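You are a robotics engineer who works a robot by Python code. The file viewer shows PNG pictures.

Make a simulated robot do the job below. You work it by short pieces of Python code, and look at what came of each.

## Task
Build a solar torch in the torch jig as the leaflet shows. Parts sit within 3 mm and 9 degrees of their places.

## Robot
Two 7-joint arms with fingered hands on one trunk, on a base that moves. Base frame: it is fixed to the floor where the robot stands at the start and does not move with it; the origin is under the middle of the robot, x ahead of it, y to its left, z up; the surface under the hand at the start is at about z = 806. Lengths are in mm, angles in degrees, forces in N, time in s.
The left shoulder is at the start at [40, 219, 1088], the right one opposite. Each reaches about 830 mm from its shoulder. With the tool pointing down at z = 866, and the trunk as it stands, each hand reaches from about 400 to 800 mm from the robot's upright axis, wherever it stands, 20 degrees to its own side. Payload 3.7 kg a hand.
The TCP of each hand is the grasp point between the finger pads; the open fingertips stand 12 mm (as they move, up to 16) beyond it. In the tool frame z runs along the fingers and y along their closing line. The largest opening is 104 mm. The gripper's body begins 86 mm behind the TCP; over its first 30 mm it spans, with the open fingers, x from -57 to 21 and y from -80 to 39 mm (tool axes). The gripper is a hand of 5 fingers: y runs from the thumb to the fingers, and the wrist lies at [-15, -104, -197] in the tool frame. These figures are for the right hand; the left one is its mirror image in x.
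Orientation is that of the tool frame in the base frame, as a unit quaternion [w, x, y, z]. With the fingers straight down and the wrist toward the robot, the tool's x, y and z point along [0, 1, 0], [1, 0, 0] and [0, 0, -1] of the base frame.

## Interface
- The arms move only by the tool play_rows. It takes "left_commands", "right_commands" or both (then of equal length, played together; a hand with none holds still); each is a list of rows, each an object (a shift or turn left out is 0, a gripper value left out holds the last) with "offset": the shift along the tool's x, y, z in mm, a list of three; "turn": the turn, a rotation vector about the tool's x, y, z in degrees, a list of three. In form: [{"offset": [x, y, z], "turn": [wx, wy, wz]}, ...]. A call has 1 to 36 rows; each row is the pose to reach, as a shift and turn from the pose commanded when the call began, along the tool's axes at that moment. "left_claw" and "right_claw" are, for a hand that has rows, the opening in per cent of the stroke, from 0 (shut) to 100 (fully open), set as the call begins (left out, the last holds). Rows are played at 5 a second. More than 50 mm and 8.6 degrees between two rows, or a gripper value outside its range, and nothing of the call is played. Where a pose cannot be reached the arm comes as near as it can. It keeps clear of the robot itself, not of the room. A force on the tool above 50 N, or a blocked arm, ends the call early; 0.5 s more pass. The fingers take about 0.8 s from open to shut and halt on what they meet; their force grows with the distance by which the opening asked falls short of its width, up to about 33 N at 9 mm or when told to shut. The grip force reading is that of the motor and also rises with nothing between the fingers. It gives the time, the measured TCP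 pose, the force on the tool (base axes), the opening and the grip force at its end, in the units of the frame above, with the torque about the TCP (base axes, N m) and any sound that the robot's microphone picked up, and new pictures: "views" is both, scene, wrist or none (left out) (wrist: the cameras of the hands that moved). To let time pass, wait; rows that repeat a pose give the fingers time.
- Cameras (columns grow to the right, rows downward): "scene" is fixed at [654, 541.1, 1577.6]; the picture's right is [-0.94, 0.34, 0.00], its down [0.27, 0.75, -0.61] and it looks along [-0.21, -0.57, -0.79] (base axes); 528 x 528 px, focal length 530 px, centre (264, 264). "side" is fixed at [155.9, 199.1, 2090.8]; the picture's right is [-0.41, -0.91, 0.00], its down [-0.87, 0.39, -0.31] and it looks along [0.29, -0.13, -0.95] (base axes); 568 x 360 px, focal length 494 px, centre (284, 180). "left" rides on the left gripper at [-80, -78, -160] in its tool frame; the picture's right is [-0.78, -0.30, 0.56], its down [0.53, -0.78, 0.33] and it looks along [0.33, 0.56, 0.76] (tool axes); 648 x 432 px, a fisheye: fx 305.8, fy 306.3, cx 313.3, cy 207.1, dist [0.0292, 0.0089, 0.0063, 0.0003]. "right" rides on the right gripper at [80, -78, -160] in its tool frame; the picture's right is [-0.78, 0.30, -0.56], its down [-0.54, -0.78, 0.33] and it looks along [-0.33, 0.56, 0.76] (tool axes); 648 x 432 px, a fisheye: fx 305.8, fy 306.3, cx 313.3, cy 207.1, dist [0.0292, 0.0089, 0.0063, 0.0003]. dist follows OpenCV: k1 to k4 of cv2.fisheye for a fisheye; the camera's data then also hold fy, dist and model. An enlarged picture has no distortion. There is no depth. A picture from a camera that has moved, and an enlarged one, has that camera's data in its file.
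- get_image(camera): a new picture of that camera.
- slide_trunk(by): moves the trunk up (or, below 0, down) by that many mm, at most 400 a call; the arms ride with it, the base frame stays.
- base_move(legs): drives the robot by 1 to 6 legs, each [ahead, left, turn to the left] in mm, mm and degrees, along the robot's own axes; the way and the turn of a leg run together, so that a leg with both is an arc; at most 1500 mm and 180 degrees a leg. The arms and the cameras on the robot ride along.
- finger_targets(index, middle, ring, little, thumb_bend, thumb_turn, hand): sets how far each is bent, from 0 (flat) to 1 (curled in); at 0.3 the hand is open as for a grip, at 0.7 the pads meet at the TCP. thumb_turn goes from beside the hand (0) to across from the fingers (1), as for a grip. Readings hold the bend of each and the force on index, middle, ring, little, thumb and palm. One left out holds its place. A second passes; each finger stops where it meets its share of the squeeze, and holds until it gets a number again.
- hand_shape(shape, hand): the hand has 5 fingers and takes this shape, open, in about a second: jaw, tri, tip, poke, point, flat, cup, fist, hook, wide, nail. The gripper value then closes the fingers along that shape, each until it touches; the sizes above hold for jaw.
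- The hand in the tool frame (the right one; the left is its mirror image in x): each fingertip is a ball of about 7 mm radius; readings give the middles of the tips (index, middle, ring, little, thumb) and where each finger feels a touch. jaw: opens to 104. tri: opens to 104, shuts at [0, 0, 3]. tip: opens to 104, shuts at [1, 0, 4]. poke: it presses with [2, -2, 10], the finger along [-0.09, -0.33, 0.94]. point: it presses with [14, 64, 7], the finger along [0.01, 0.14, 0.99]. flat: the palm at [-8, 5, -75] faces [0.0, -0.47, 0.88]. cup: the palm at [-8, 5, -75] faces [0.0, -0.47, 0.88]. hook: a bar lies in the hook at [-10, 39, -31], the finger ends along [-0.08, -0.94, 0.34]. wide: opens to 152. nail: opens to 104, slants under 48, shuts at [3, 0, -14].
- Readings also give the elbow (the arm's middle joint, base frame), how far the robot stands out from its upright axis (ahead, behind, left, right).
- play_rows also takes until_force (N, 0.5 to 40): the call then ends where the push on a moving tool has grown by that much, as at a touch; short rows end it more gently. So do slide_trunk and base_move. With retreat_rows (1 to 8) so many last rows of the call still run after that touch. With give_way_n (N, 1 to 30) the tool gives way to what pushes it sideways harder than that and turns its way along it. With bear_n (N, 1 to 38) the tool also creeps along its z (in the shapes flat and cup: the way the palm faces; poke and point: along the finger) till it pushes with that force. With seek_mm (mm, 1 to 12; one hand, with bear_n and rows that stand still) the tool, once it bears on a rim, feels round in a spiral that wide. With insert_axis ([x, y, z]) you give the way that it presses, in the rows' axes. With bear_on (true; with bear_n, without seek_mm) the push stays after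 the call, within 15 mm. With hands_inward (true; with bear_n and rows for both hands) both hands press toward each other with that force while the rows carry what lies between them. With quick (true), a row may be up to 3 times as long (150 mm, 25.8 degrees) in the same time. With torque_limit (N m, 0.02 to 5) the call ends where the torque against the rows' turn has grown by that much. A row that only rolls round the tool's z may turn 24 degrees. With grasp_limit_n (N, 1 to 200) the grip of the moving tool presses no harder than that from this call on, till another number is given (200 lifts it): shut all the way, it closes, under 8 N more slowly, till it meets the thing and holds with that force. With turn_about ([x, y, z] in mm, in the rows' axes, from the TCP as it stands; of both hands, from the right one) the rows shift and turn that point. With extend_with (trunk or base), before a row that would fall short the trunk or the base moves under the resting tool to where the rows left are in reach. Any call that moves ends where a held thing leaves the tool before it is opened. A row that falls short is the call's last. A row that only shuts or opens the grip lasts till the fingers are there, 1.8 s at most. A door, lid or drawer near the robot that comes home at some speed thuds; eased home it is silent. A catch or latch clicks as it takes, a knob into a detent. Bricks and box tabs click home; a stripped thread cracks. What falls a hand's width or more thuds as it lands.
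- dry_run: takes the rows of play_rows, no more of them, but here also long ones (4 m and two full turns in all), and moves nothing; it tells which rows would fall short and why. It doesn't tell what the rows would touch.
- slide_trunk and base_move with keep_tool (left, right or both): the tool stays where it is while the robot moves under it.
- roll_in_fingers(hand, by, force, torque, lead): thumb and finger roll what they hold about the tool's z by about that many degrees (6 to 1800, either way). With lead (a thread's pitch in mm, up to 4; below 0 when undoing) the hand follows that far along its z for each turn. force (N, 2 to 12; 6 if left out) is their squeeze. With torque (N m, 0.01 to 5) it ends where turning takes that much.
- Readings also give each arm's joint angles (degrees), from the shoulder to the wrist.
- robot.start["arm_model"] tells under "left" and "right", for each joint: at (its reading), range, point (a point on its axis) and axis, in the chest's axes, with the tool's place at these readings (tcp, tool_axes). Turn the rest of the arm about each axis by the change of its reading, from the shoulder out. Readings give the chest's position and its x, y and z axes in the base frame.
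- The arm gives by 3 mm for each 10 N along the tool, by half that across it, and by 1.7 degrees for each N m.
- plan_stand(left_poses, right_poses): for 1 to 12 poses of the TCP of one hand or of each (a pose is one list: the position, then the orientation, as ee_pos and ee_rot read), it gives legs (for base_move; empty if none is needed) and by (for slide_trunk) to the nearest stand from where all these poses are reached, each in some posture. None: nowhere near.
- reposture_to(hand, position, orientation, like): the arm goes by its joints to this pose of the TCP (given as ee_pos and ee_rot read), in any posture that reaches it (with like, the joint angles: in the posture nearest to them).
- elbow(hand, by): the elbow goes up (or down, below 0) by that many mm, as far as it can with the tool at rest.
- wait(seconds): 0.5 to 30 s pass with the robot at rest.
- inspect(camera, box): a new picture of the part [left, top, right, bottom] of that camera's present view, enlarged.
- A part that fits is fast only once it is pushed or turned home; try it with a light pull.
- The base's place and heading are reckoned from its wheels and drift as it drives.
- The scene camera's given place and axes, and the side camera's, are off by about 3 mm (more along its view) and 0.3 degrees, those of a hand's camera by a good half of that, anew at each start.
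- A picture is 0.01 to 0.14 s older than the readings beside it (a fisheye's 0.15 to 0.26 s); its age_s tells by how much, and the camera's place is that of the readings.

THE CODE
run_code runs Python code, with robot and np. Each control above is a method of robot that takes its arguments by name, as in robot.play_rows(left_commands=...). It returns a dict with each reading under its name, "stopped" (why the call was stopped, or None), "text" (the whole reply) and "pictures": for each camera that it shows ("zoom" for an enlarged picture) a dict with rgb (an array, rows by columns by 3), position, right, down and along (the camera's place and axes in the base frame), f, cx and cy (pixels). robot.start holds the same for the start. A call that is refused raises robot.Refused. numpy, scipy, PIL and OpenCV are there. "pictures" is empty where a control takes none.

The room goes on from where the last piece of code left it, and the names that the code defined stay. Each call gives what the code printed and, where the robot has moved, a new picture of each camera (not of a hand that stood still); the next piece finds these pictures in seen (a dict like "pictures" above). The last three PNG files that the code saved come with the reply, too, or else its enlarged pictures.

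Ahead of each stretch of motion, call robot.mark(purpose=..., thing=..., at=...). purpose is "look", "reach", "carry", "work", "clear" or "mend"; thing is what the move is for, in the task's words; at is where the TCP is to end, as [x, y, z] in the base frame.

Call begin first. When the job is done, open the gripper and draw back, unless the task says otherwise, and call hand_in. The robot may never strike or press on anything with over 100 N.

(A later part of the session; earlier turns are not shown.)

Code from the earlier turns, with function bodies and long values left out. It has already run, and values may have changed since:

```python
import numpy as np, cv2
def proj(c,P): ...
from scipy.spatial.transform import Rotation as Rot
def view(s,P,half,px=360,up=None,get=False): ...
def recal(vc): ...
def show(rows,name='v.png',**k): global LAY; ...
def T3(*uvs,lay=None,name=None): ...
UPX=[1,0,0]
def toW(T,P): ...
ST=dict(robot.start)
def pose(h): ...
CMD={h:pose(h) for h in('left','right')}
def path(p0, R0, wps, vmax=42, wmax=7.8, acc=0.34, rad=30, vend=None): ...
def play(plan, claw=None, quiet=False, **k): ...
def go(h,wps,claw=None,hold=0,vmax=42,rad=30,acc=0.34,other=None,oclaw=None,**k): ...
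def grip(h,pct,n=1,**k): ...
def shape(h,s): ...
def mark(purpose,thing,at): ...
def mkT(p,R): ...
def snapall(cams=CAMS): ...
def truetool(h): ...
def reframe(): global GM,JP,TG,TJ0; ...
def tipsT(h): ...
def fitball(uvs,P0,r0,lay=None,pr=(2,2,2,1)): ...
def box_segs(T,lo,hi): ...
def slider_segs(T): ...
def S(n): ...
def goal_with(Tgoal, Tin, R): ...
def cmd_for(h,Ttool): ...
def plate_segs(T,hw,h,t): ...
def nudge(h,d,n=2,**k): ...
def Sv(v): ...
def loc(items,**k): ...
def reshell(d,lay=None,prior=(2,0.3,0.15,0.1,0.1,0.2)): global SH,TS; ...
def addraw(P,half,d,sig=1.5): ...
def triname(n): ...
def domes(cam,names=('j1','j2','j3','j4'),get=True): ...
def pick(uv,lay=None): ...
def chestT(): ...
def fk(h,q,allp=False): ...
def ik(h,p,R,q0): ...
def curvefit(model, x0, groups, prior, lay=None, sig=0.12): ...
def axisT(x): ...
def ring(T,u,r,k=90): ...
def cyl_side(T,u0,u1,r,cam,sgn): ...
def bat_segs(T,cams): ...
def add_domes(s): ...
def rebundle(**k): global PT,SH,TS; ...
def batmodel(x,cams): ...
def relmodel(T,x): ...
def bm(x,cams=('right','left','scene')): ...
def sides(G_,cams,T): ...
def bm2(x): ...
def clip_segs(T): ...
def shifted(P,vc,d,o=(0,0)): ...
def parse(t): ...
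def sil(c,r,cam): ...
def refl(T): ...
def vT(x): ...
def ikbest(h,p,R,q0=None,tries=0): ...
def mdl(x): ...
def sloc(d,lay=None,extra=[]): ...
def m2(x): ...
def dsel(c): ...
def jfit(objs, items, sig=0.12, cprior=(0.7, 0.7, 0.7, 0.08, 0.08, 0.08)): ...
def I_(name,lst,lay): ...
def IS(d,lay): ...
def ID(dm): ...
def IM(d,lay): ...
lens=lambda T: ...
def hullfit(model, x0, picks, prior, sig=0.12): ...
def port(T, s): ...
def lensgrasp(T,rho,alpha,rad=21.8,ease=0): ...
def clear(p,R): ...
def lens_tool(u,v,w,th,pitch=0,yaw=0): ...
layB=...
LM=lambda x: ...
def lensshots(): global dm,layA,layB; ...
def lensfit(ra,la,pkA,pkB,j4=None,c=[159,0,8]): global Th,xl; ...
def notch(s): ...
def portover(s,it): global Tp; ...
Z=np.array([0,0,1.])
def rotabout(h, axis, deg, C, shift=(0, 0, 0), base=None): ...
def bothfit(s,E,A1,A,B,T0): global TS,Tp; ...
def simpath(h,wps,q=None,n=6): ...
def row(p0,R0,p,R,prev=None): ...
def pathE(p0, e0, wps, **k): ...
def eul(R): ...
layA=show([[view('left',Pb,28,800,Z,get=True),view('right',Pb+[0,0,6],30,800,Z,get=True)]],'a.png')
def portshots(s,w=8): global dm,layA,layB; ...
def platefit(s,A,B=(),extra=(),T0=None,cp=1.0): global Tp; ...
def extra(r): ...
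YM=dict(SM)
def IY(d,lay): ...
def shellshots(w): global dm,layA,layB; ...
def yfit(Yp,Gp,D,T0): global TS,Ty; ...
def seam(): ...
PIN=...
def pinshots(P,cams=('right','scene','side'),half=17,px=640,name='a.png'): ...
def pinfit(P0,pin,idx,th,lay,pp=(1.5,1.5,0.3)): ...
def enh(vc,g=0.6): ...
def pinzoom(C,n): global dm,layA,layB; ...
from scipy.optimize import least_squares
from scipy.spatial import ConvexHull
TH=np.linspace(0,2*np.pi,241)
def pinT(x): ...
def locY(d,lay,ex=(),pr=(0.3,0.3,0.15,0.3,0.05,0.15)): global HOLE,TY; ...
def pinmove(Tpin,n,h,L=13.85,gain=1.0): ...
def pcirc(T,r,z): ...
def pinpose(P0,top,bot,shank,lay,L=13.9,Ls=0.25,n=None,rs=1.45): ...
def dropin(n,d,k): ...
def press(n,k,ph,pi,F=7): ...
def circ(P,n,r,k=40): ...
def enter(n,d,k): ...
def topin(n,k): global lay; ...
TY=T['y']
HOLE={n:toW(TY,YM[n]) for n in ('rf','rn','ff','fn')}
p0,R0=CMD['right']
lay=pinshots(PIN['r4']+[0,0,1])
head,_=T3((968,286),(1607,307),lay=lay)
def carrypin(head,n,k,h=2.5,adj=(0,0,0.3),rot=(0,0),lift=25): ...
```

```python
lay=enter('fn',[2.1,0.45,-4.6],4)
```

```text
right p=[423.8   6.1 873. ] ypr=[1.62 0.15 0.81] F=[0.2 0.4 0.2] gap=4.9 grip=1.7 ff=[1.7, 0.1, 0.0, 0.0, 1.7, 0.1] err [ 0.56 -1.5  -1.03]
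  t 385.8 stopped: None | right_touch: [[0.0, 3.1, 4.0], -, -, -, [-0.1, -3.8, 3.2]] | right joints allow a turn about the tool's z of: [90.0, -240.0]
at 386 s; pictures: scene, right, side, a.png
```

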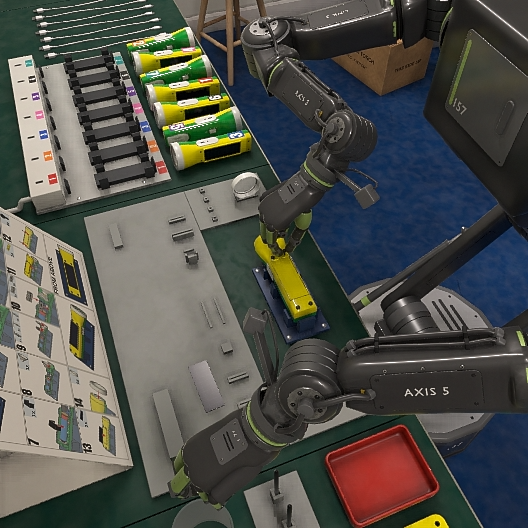

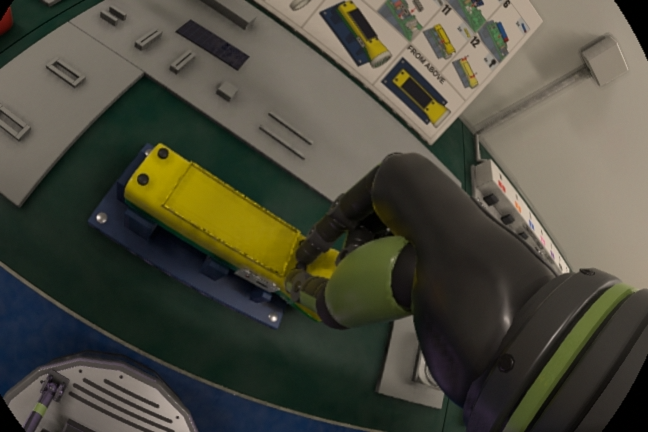

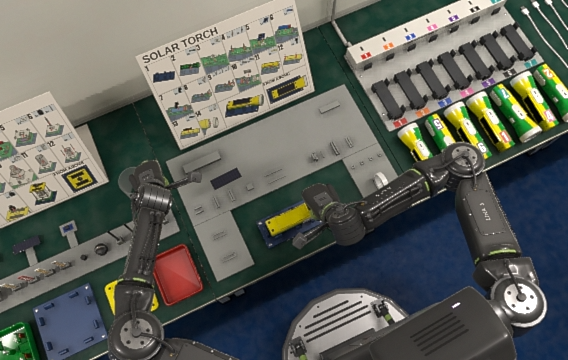

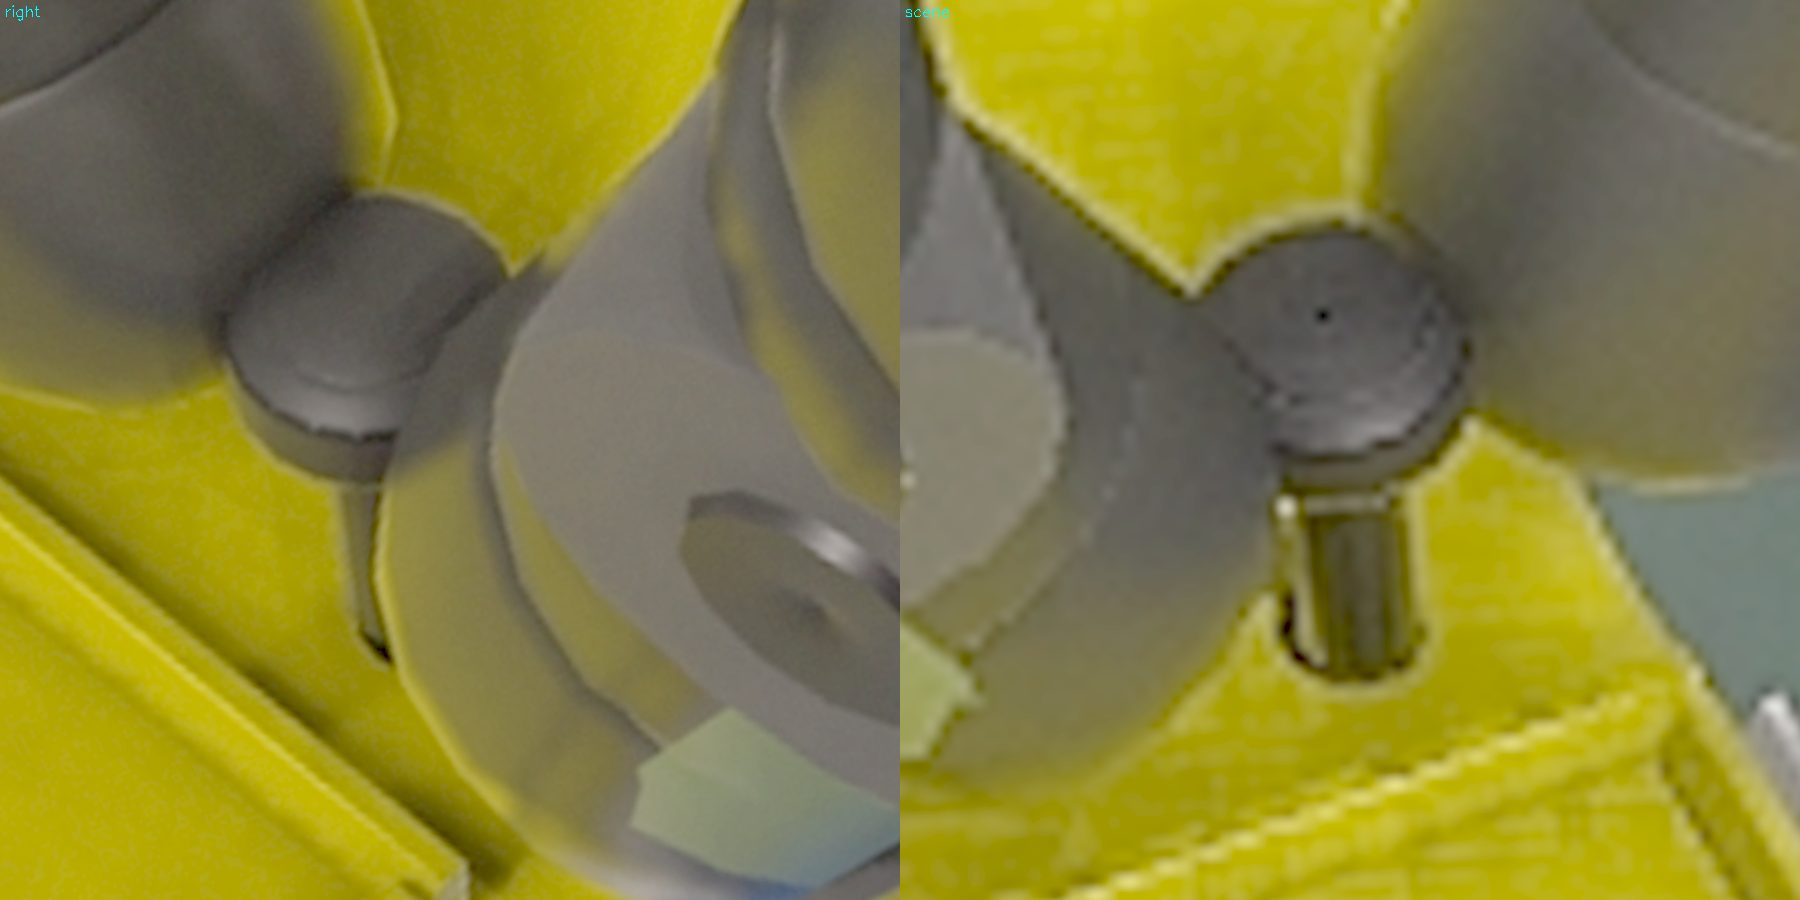

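```python
lay=dropin('fn',[-0.15,-0.25,-2.4],4)
```

```text
right p=[422.2   6.3 870.9] ypr=[1.62 0.15 0.81] F=[-0.8 -0.2  0.7] gap=3.6 grip=2.3 ff=[1.0, 0.0, 0.0, 0.0, 1.1, 0.1] err [-0.89 -1.05 -0.73]
  t 386.8 stopped: None | right_touch: [[0.5, 3.1, 3.6], -, -, -, [-0.7, -2.6, 3.3]] | right joints allow a turn about the tool's z of: [90.0, -240.0]
right p=[422.6   5.3 876.7] ypr=[1.46 0.15 0.81] F=[ 0.4 -0.3  0.4] gap=12.4 grip=0.0 ff=[0.1, 0.0, 0.0, 0.0, 0.0, 0.1] err [-0.49 -2.05 -0.43]
  t 388.6 stopped: None | right joints allow a turn about the tool's z of: [90.0, -240.0]
at 389 s; pictures: scene, right, side, a.png
```

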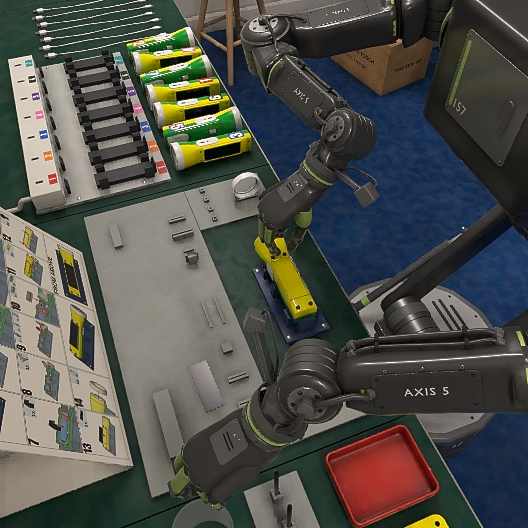

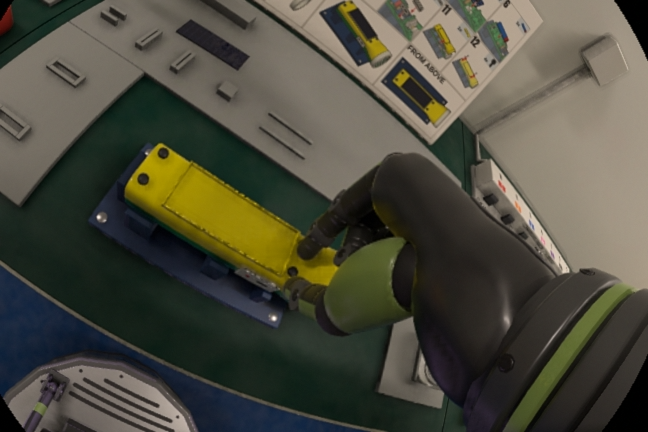

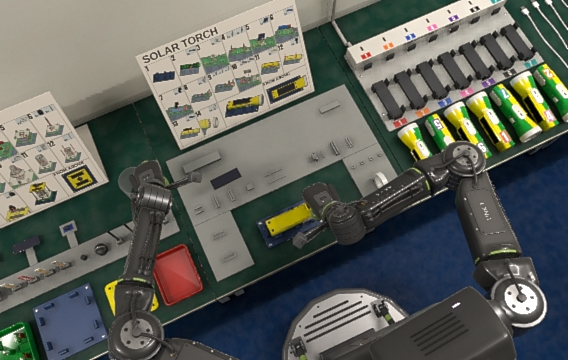

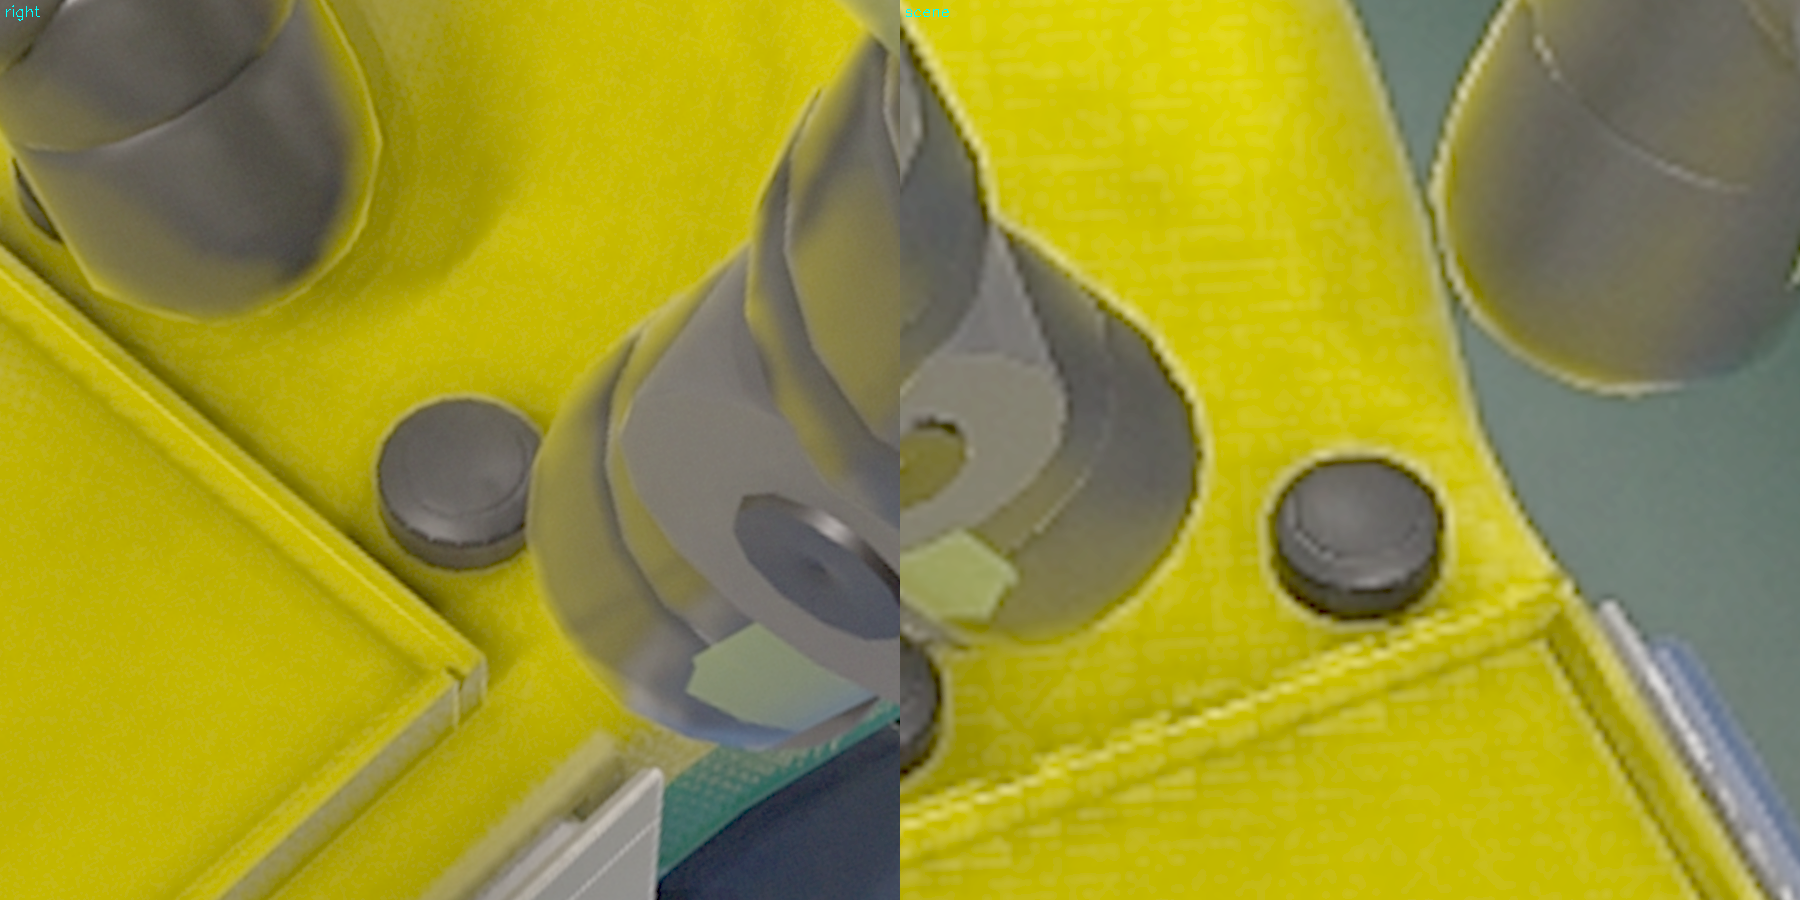

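```python
r=press('fn',4,[(461,470),(1359,520)],[(215,160),(1035,470)])
snapall()
RC=np.array([425,-205,836.])
layR=show([[view('scene',RC,42,950,Z,get=True),view('side',RC,42,950,UPX,get=True)]],'a.png')
```

```text
[ 0.1  -0.29  3.39] [13.73 -0.14 12.63]
[-13.63  -0.14  -1.84]
right p=[409.    7.1 873.5] ypr=[ 1.05 -0.49  0.97] F=[ 0.5 -0.5  0.4] gap=12.1 grip=0.0 ff=[0.5, 0.0, 0.0, 0.1, 0.1, 0.0] err [-0.46 -0.11  6.6 ]
  t 391.2 stopped: stopped in row 10 (right hand): the force on the tool changed by as much as was asked; the commanded pose now lies on the row's line, as far along as the tool got | right_touch: [[-0.1, 15.2, 12.7], -, -, -, -] | right joints allow a turn about the tool's z of: [80.0, -250.0] | heard: snap | stopped in row 10 (right hand): the force on the tool changed by as much as was asked; the commanded pose now lies on the row's line, as far along as the tool got
at 391 s; pictures: scene, right, side, a.png
```

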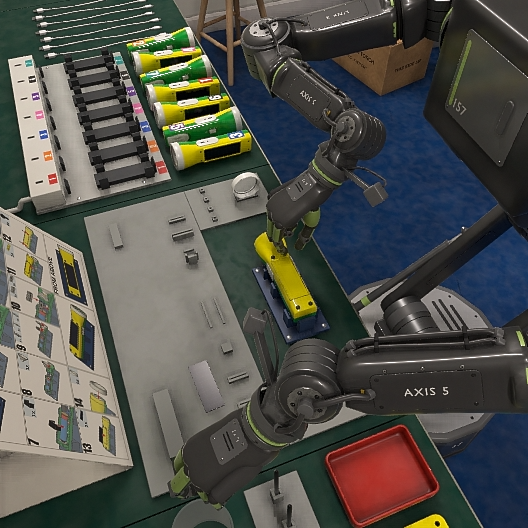

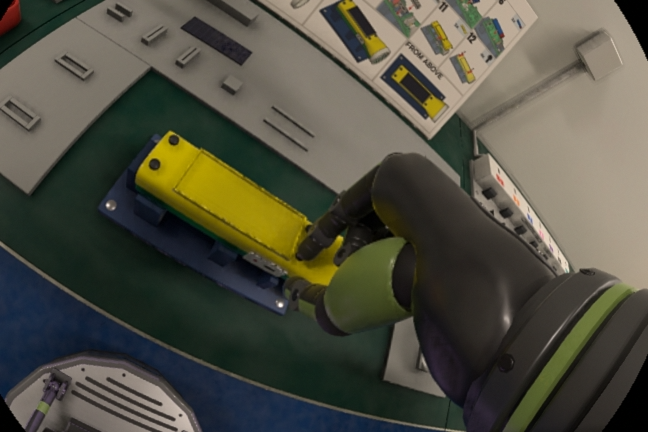

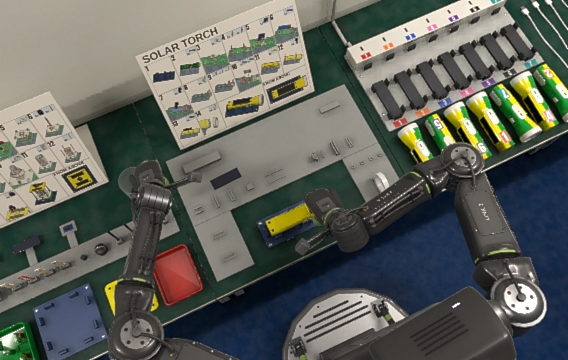

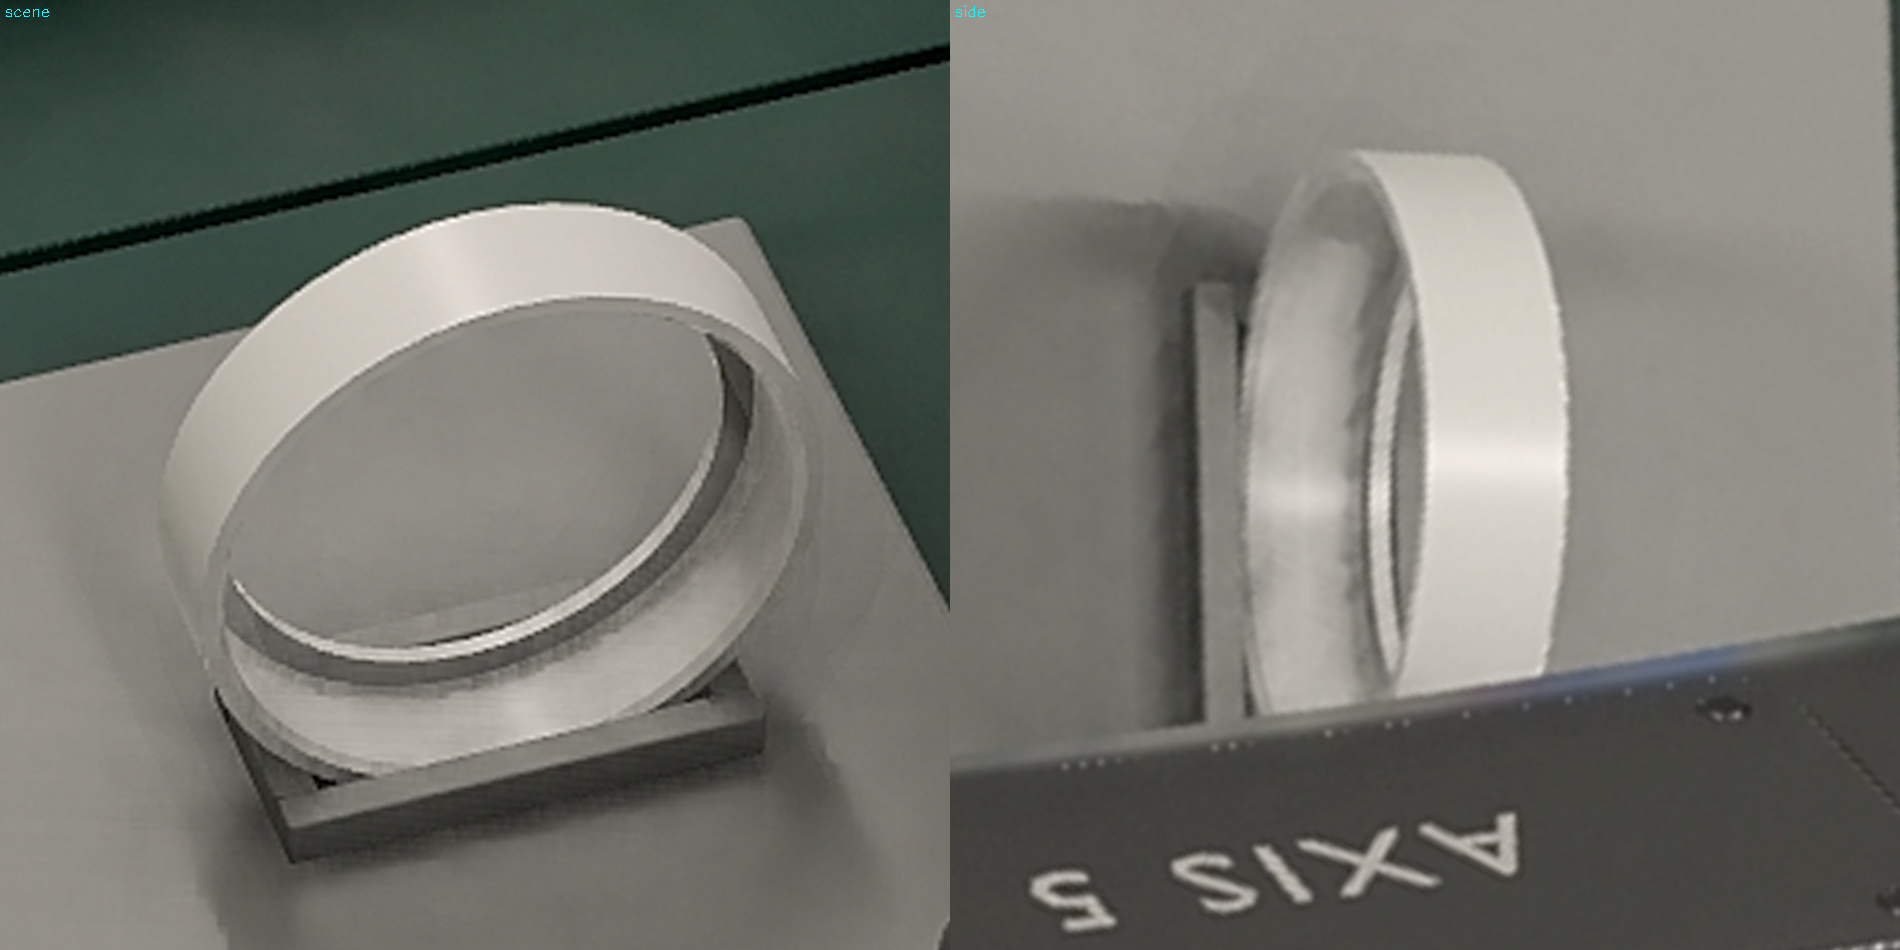

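```python
def ringT(x): return mkT(x[:3],Rot.from_euler('zy',[x[3],x[4]],degrees=True).as_matrix() if False else (Rot.from_euler('z',x[3],degrees=True)*Rot.from_euler('y',x[4],degrees=True)).as_matrix())
def ucirc(T,r,u): return toW(T,np.c_[np.full_like(TH,u),r*np.cos(TH),r*np.sin(TH)])[:-1]
RG={'ro':28.7,'ri':26.6,'W':13.0,'rl':23.0}
def ringfit(x0,K,pr=(5,5,3,8,4,0.5,0.5,1,1),ret=False):
    # K: list of (kind, lay, [uv]); kinds: ro rear outer, ri rear inner, fo front outer, fl front lip; origin = centre of the open (rear) face, x toward the lip
    O=[(k,recal(pick(u,l)[0]),pick(u,l)[1]) for k,l,us in K for u in us]; x0=np.array(x0,float)
    def e(x):
        T=ringT(x0+x[:5]); ro,ri,W,rl=np.array([RG['ro'],RG['ri'],RG['W'],RG['rl']])+x[5:]; H={}; out=[]
        for k,vc,u in O:
            key=(k,id(vc))
            if key not in H: H[key]=ConvexHull(proj(vc,ucirc(T,*{'ro':(ro,0),'ri':(ri,0),'fo':(ro,W),'fl':(rl,W)}[k]))).equations
            E=H[key]; out.append((E[:,:2]@u+E[:,2]).max()*np.linalg.norm(x0[:3]-vc['position'])/vc['f'])
        return np.array(out)
    s=least_squares(lambda x:np.r_[e(x)/0.12,x/np.array(pr,float)],np.full(9,1e-3),loss='soft_l1',f_scale=2); x=s.x
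    print('ring',x0+x[:5],'dims',np.array([RG['ro'],RG['ri'],RG['W'],RG['rl']])+x[5:],'sd',np.sqrt(np.diag(np.linalg.pinv(s.jac.T@s.jac))),'\n res',e(x))
    return ringT(x0+x[:5]),x[5:]
def ringsegs(T): return [np.r_[c,c[:1]] for c in (ucirc(T,RG['ro'],0),ucirc(T,RG['ri'],0),ucirc(T,RG['ro'],RG['W']))]
TR,dd=ringfit([425,-199,836,-88,0],[('ro',layR,[(203,600),(215,545),(260,455),(340,380),(430,328),(520,302),(610,295),(700,308),(770,345),(808,480),(790,560),(745,640),(330,785),(250,745),(1390,195),(1420,300),(1428,450),(1420,600),(1400,690),(1243,450),(1255,300),(1295,185)]),
 ('fo',layR,[(160,510),(185,420),(250,330),(340,260),(440,218),(540,202),(630,210),(700,238),(1530,215),(1560,330),(1570,480),(1555,640)]),
 ('ri',layR,[(223,620),(240,690),(300,750),(380,768),(610,722),(700,660),(770,560),(793,470),(770,385),(710,335),(600,315)])])
for k,d in zip(('ro','ri','W','rl'),dd): RG[k]+=d
show([[l[2] for l in layR]],'a.png',segs=ringsegs(TR))
```

```text
ring [ 424.34 -196.7   834.79  -87.59   -0.22] dims [29.   26.83 12.49 23.  ] sd [0.06 0.1  0.15 0.16 0.17 0.1  0.06 0.08 1.  ] 
 res [-0.38 -0.27  0.35  0.35  0.36  0.05 -0.16  0.02  0.31 -0.84 -0.39  0.29  0.46  0.52  0.18  0.08 -0.34 -0.23 -0.43 -0.64 -0.08 -0.01 -0.62 -0.38 -0.11  0.1
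  0.04 -0.05  0.03  0.28 -0.09 -0.    0.1   0.13 -0.15  0.14  0.42 -0.15  0.06  0.19 -0.26 -0.2   0.12  0.12 -0.24]
at 391 s; pictures: a.png
```

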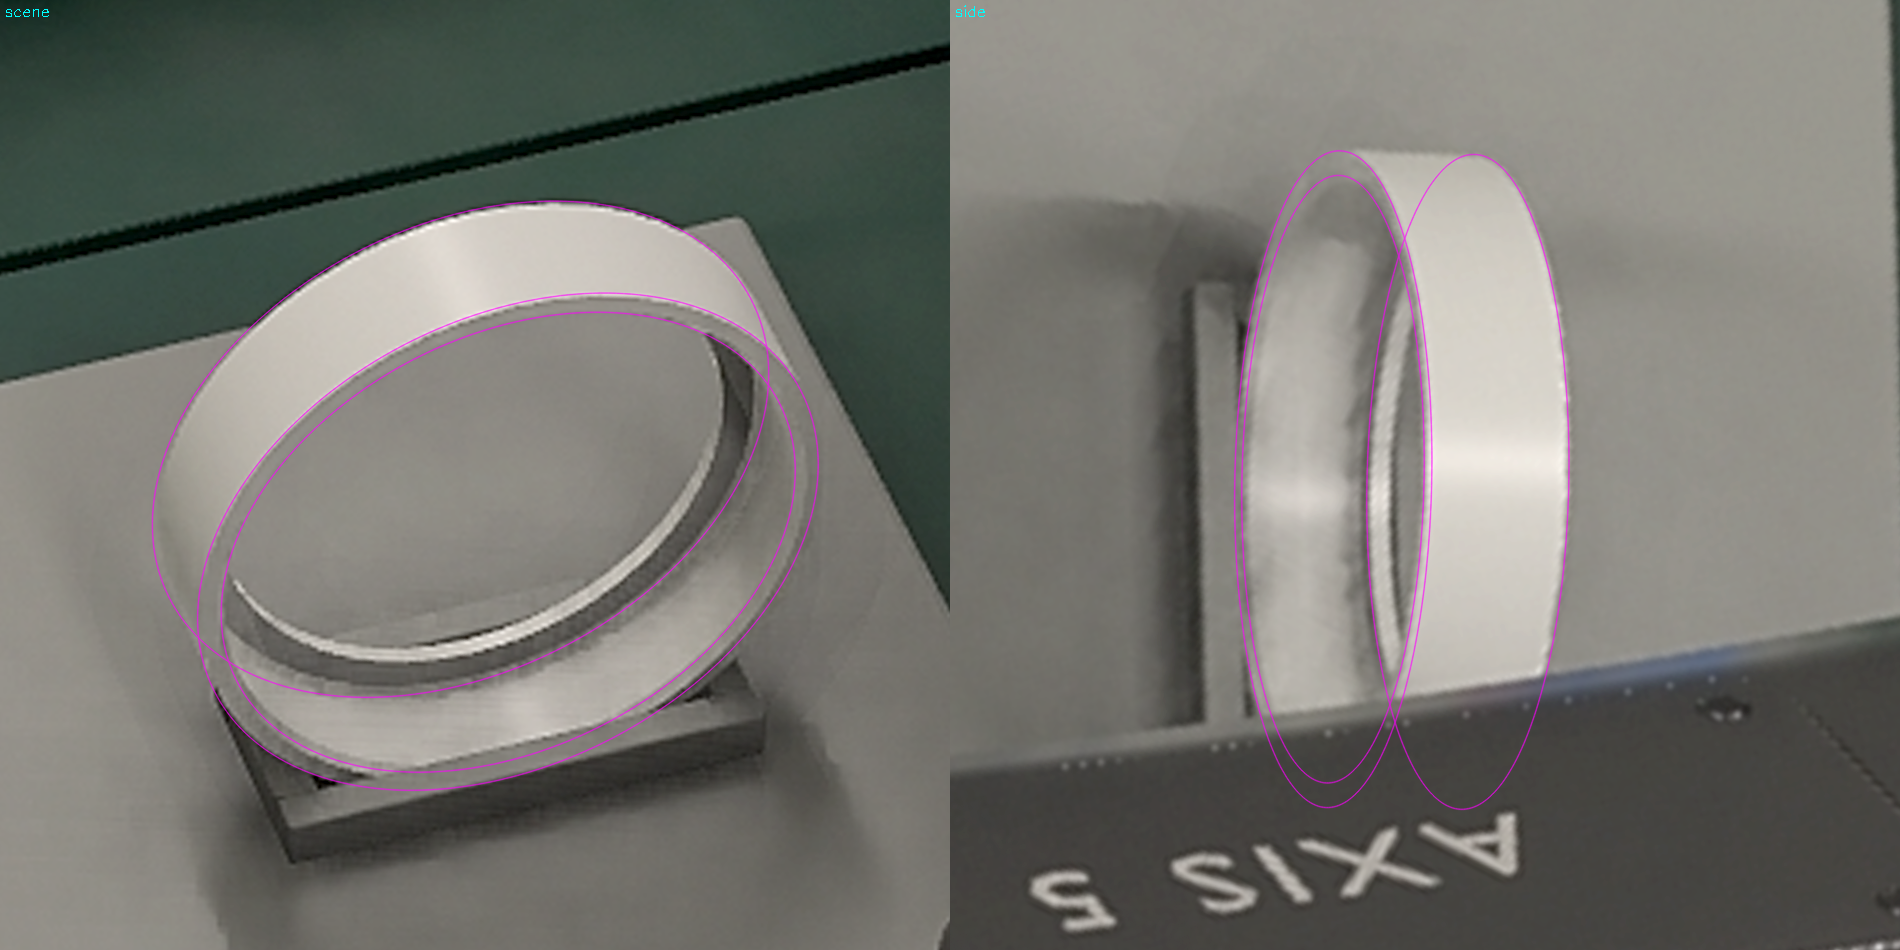

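```python
import inspect as _ins
print(pose('left')); print(pose('right')); print(CMD)
```

```text
(array([635.5, 329.6, 893.8]), array([[-0.07,  1.  ,  0.  ],
       [ 1.  ,  0.07, -0.01],
       [-0.01,  0.  , -1.  ]]))
(array([409. ,   7.1, 873.5]), array([[-0.02,  1.  ,  0.01],
       [ 1.  ,  0.02,  0.02],
       [ 0.02,  0.01, -1.  ]]))
{'left': (array([635., 330., 895.]), array([[-0.07,  1.  , -0.  ],
       [ 1.  ,  0.07,  0.  ],
       [-0.  ,  0.  , -1.  ]])), 'right': (array([409. ,   7.1, 873.5]), array([[-0.02,  1.  ,  0.01],
       [ 1.  ,  0.02,  0.02],
       [ 0.02,  0.01, -1.  ]]))}
at 391 s; pictures: none, as the robot has not moved
```

```python
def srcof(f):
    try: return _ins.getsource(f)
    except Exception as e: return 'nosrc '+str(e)
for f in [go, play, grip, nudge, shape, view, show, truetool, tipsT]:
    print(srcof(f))
S=snapall()
print(type(S), S.keys() if isinstance(S,dict) else len(S))
from PIL import Image
for c in ['scene','side','left']:
    pass
```

```text
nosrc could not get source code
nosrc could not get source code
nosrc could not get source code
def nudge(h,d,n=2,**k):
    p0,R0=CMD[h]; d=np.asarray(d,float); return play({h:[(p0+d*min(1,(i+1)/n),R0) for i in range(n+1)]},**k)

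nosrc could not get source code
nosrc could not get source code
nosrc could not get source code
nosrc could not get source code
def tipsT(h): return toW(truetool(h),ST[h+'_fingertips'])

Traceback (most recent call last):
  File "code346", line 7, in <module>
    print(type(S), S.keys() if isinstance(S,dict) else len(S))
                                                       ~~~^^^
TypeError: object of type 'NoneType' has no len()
at 391 s; pictures: none, as the robot has not moved
```

```python
import dis
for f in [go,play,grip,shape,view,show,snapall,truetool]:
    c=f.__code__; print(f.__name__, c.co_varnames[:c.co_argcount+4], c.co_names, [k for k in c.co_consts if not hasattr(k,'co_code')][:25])
Ppan=np.array([615.7,172.6,808.]); Pring=np.array([424.3,-203,835.]); Pfr=toW(TY,[61.3,0,18])
print(Pfr)
rows=[[view('scene',Ppan,70,450,Z,get=True),view('scene',Pfr,90,450,Z,get=True),view('scene',Pring,60,450,Z,get=True)],
      [view('side',Ppan,70,450,UPX,get=True),view('side',Pfr,90,450,UPX,get=True),view('side',Pring,60,450,UPX,get=True)]]
lay=show(rows,'a.png')
```

```text
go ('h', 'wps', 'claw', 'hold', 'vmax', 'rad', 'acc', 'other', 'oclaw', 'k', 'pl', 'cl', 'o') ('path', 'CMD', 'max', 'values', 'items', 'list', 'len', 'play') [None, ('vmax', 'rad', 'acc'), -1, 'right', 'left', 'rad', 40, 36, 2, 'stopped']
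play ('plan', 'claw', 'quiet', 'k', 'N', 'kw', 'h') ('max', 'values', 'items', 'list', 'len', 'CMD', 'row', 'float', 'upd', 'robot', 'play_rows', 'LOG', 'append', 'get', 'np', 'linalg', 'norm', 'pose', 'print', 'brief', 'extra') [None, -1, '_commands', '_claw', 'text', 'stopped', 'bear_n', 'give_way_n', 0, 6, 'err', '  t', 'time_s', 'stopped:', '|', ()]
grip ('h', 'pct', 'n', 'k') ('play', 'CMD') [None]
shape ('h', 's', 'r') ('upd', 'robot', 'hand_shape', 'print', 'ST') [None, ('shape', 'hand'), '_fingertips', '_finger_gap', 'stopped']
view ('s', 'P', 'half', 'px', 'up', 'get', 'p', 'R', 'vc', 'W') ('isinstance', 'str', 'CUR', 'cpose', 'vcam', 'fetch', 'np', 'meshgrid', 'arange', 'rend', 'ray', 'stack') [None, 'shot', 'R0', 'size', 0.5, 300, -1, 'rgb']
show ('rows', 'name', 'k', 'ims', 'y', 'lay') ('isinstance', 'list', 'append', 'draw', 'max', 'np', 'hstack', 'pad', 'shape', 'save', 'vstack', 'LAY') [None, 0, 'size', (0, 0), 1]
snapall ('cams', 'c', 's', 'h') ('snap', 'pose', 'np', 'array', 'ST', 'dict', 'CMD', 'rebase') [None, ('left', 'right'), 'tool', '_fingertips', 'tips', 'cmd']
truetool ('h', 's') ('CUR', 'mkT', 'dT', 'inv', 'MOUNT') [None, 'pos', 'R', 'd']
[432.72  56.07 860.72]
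at 391 s; pictures: a.png
```

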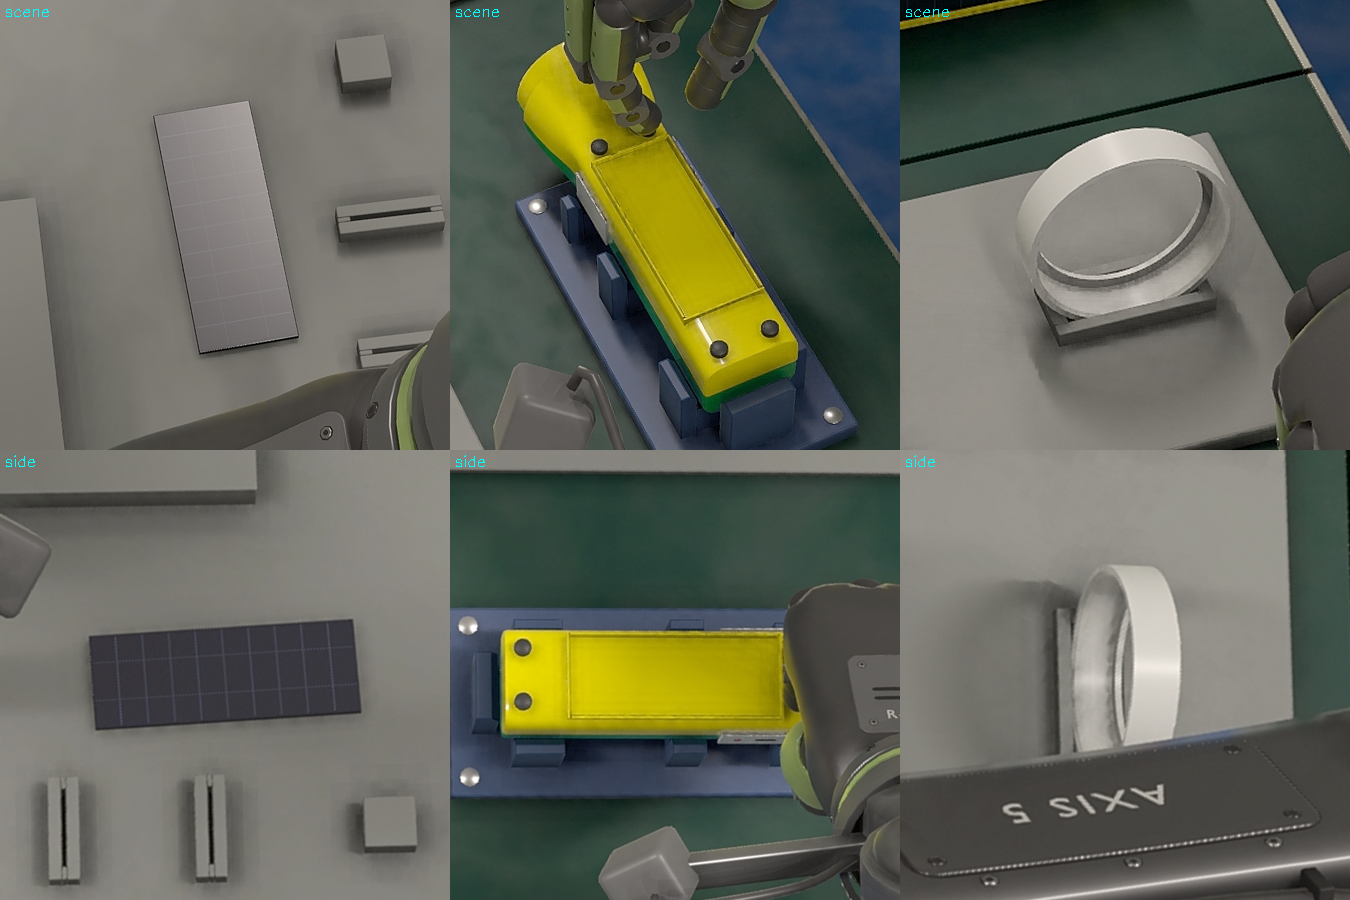

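```python
from PIL import Image
a=robot.get_image(camera='scene')['pictures']['scene']['rgb']; b=robot.get_image(camera='side')['pictures']['side']['rgb']
Image.fromarray(a).resize((1056,1056),Image.LANCZOS).save('sc.png'); Image.fromarray(b).resize((1420,900),Image.LANCZOS).save('sd.png')
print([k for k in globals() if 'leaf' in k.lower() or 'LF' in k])
```

```text
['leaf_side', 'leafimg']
at 391 s; pictures: sc.png, sd.png
```

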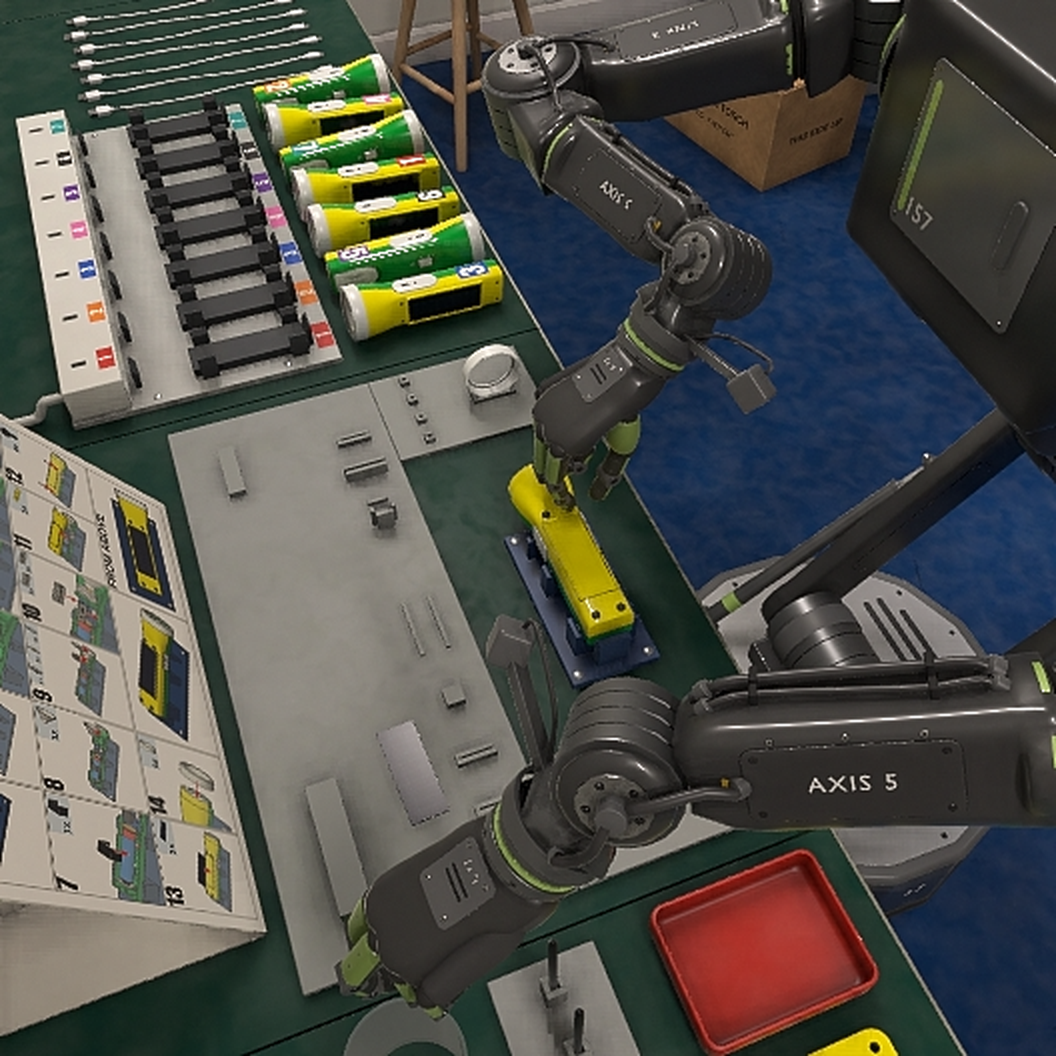

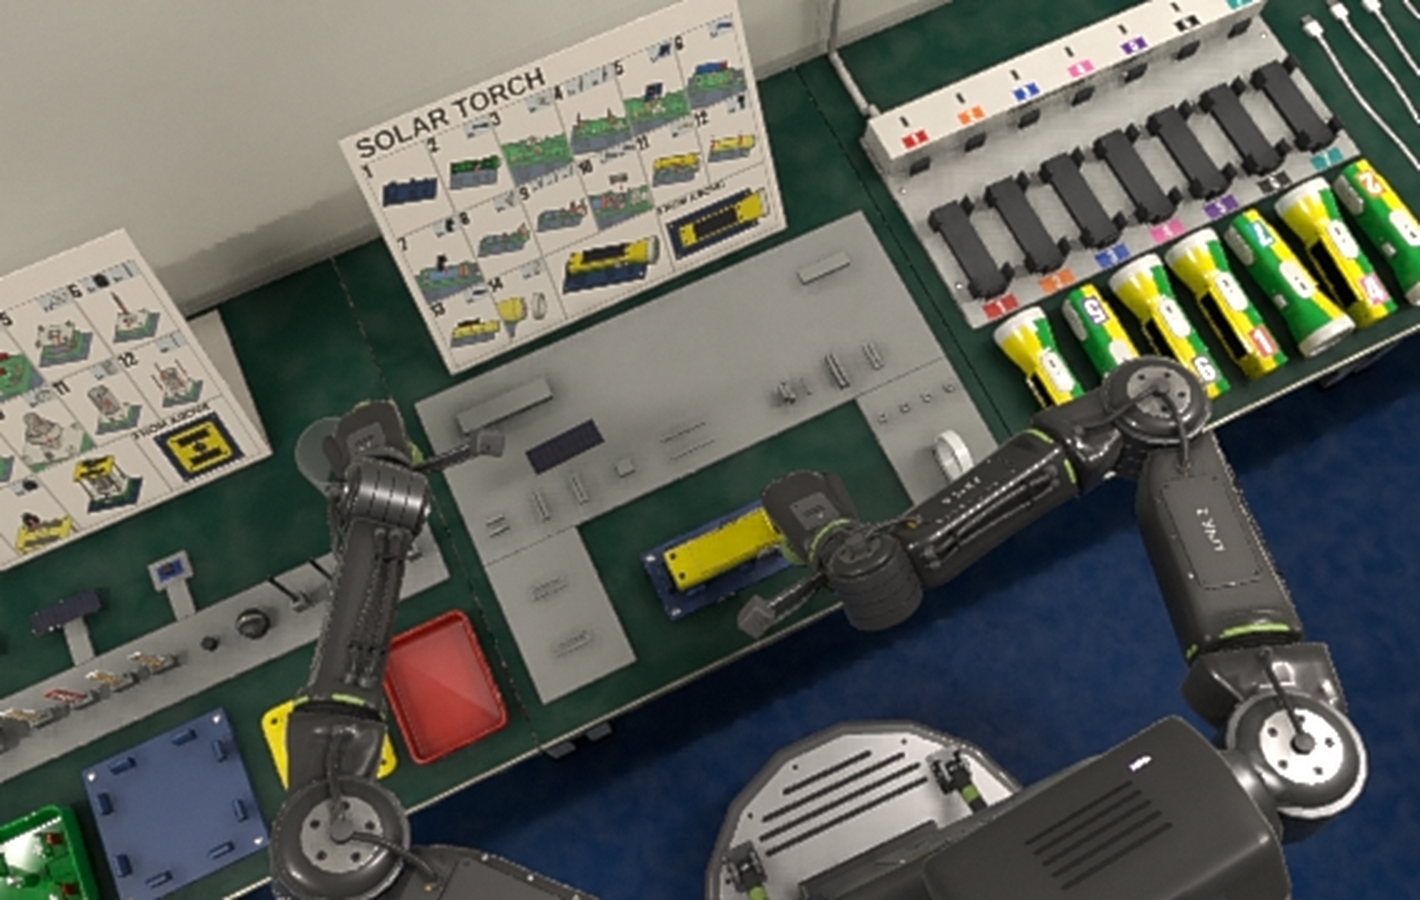

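```python
r=robot.inspect(camera='side',box=[170,100,230,152]); a=r['pictures']['zoom']['rgb']
r=robot.inspect(camera='side',box=[218,62,318,128]); b=r['pictures']['zoom']['rgb']
print(a.shape,b.shape)
Image.fromarray(a).resize((a.shape[1]*2,a.shape[0]*2),Image.LANCZOS).save('l1.png'); Image.fromarray(b).resize((b.shape[1]*2,b.shape[0]*2),Image.LANCZOS).save('l2.png')
r=robot.inspect(camera='scene',box=[70,365,135,465]); c=r['pictures']['zoom']['rgb']
Image.fromarray(np.rot90(c,-1)).resize((c.shape[0]*2,c.shape[1]*2),Image.LANCZOS).save('l3.png')
```

```text
(360, 568, 3) (360, 568, 3)
at 391 s; pictures: l1.png, l2.png, l3.png
```

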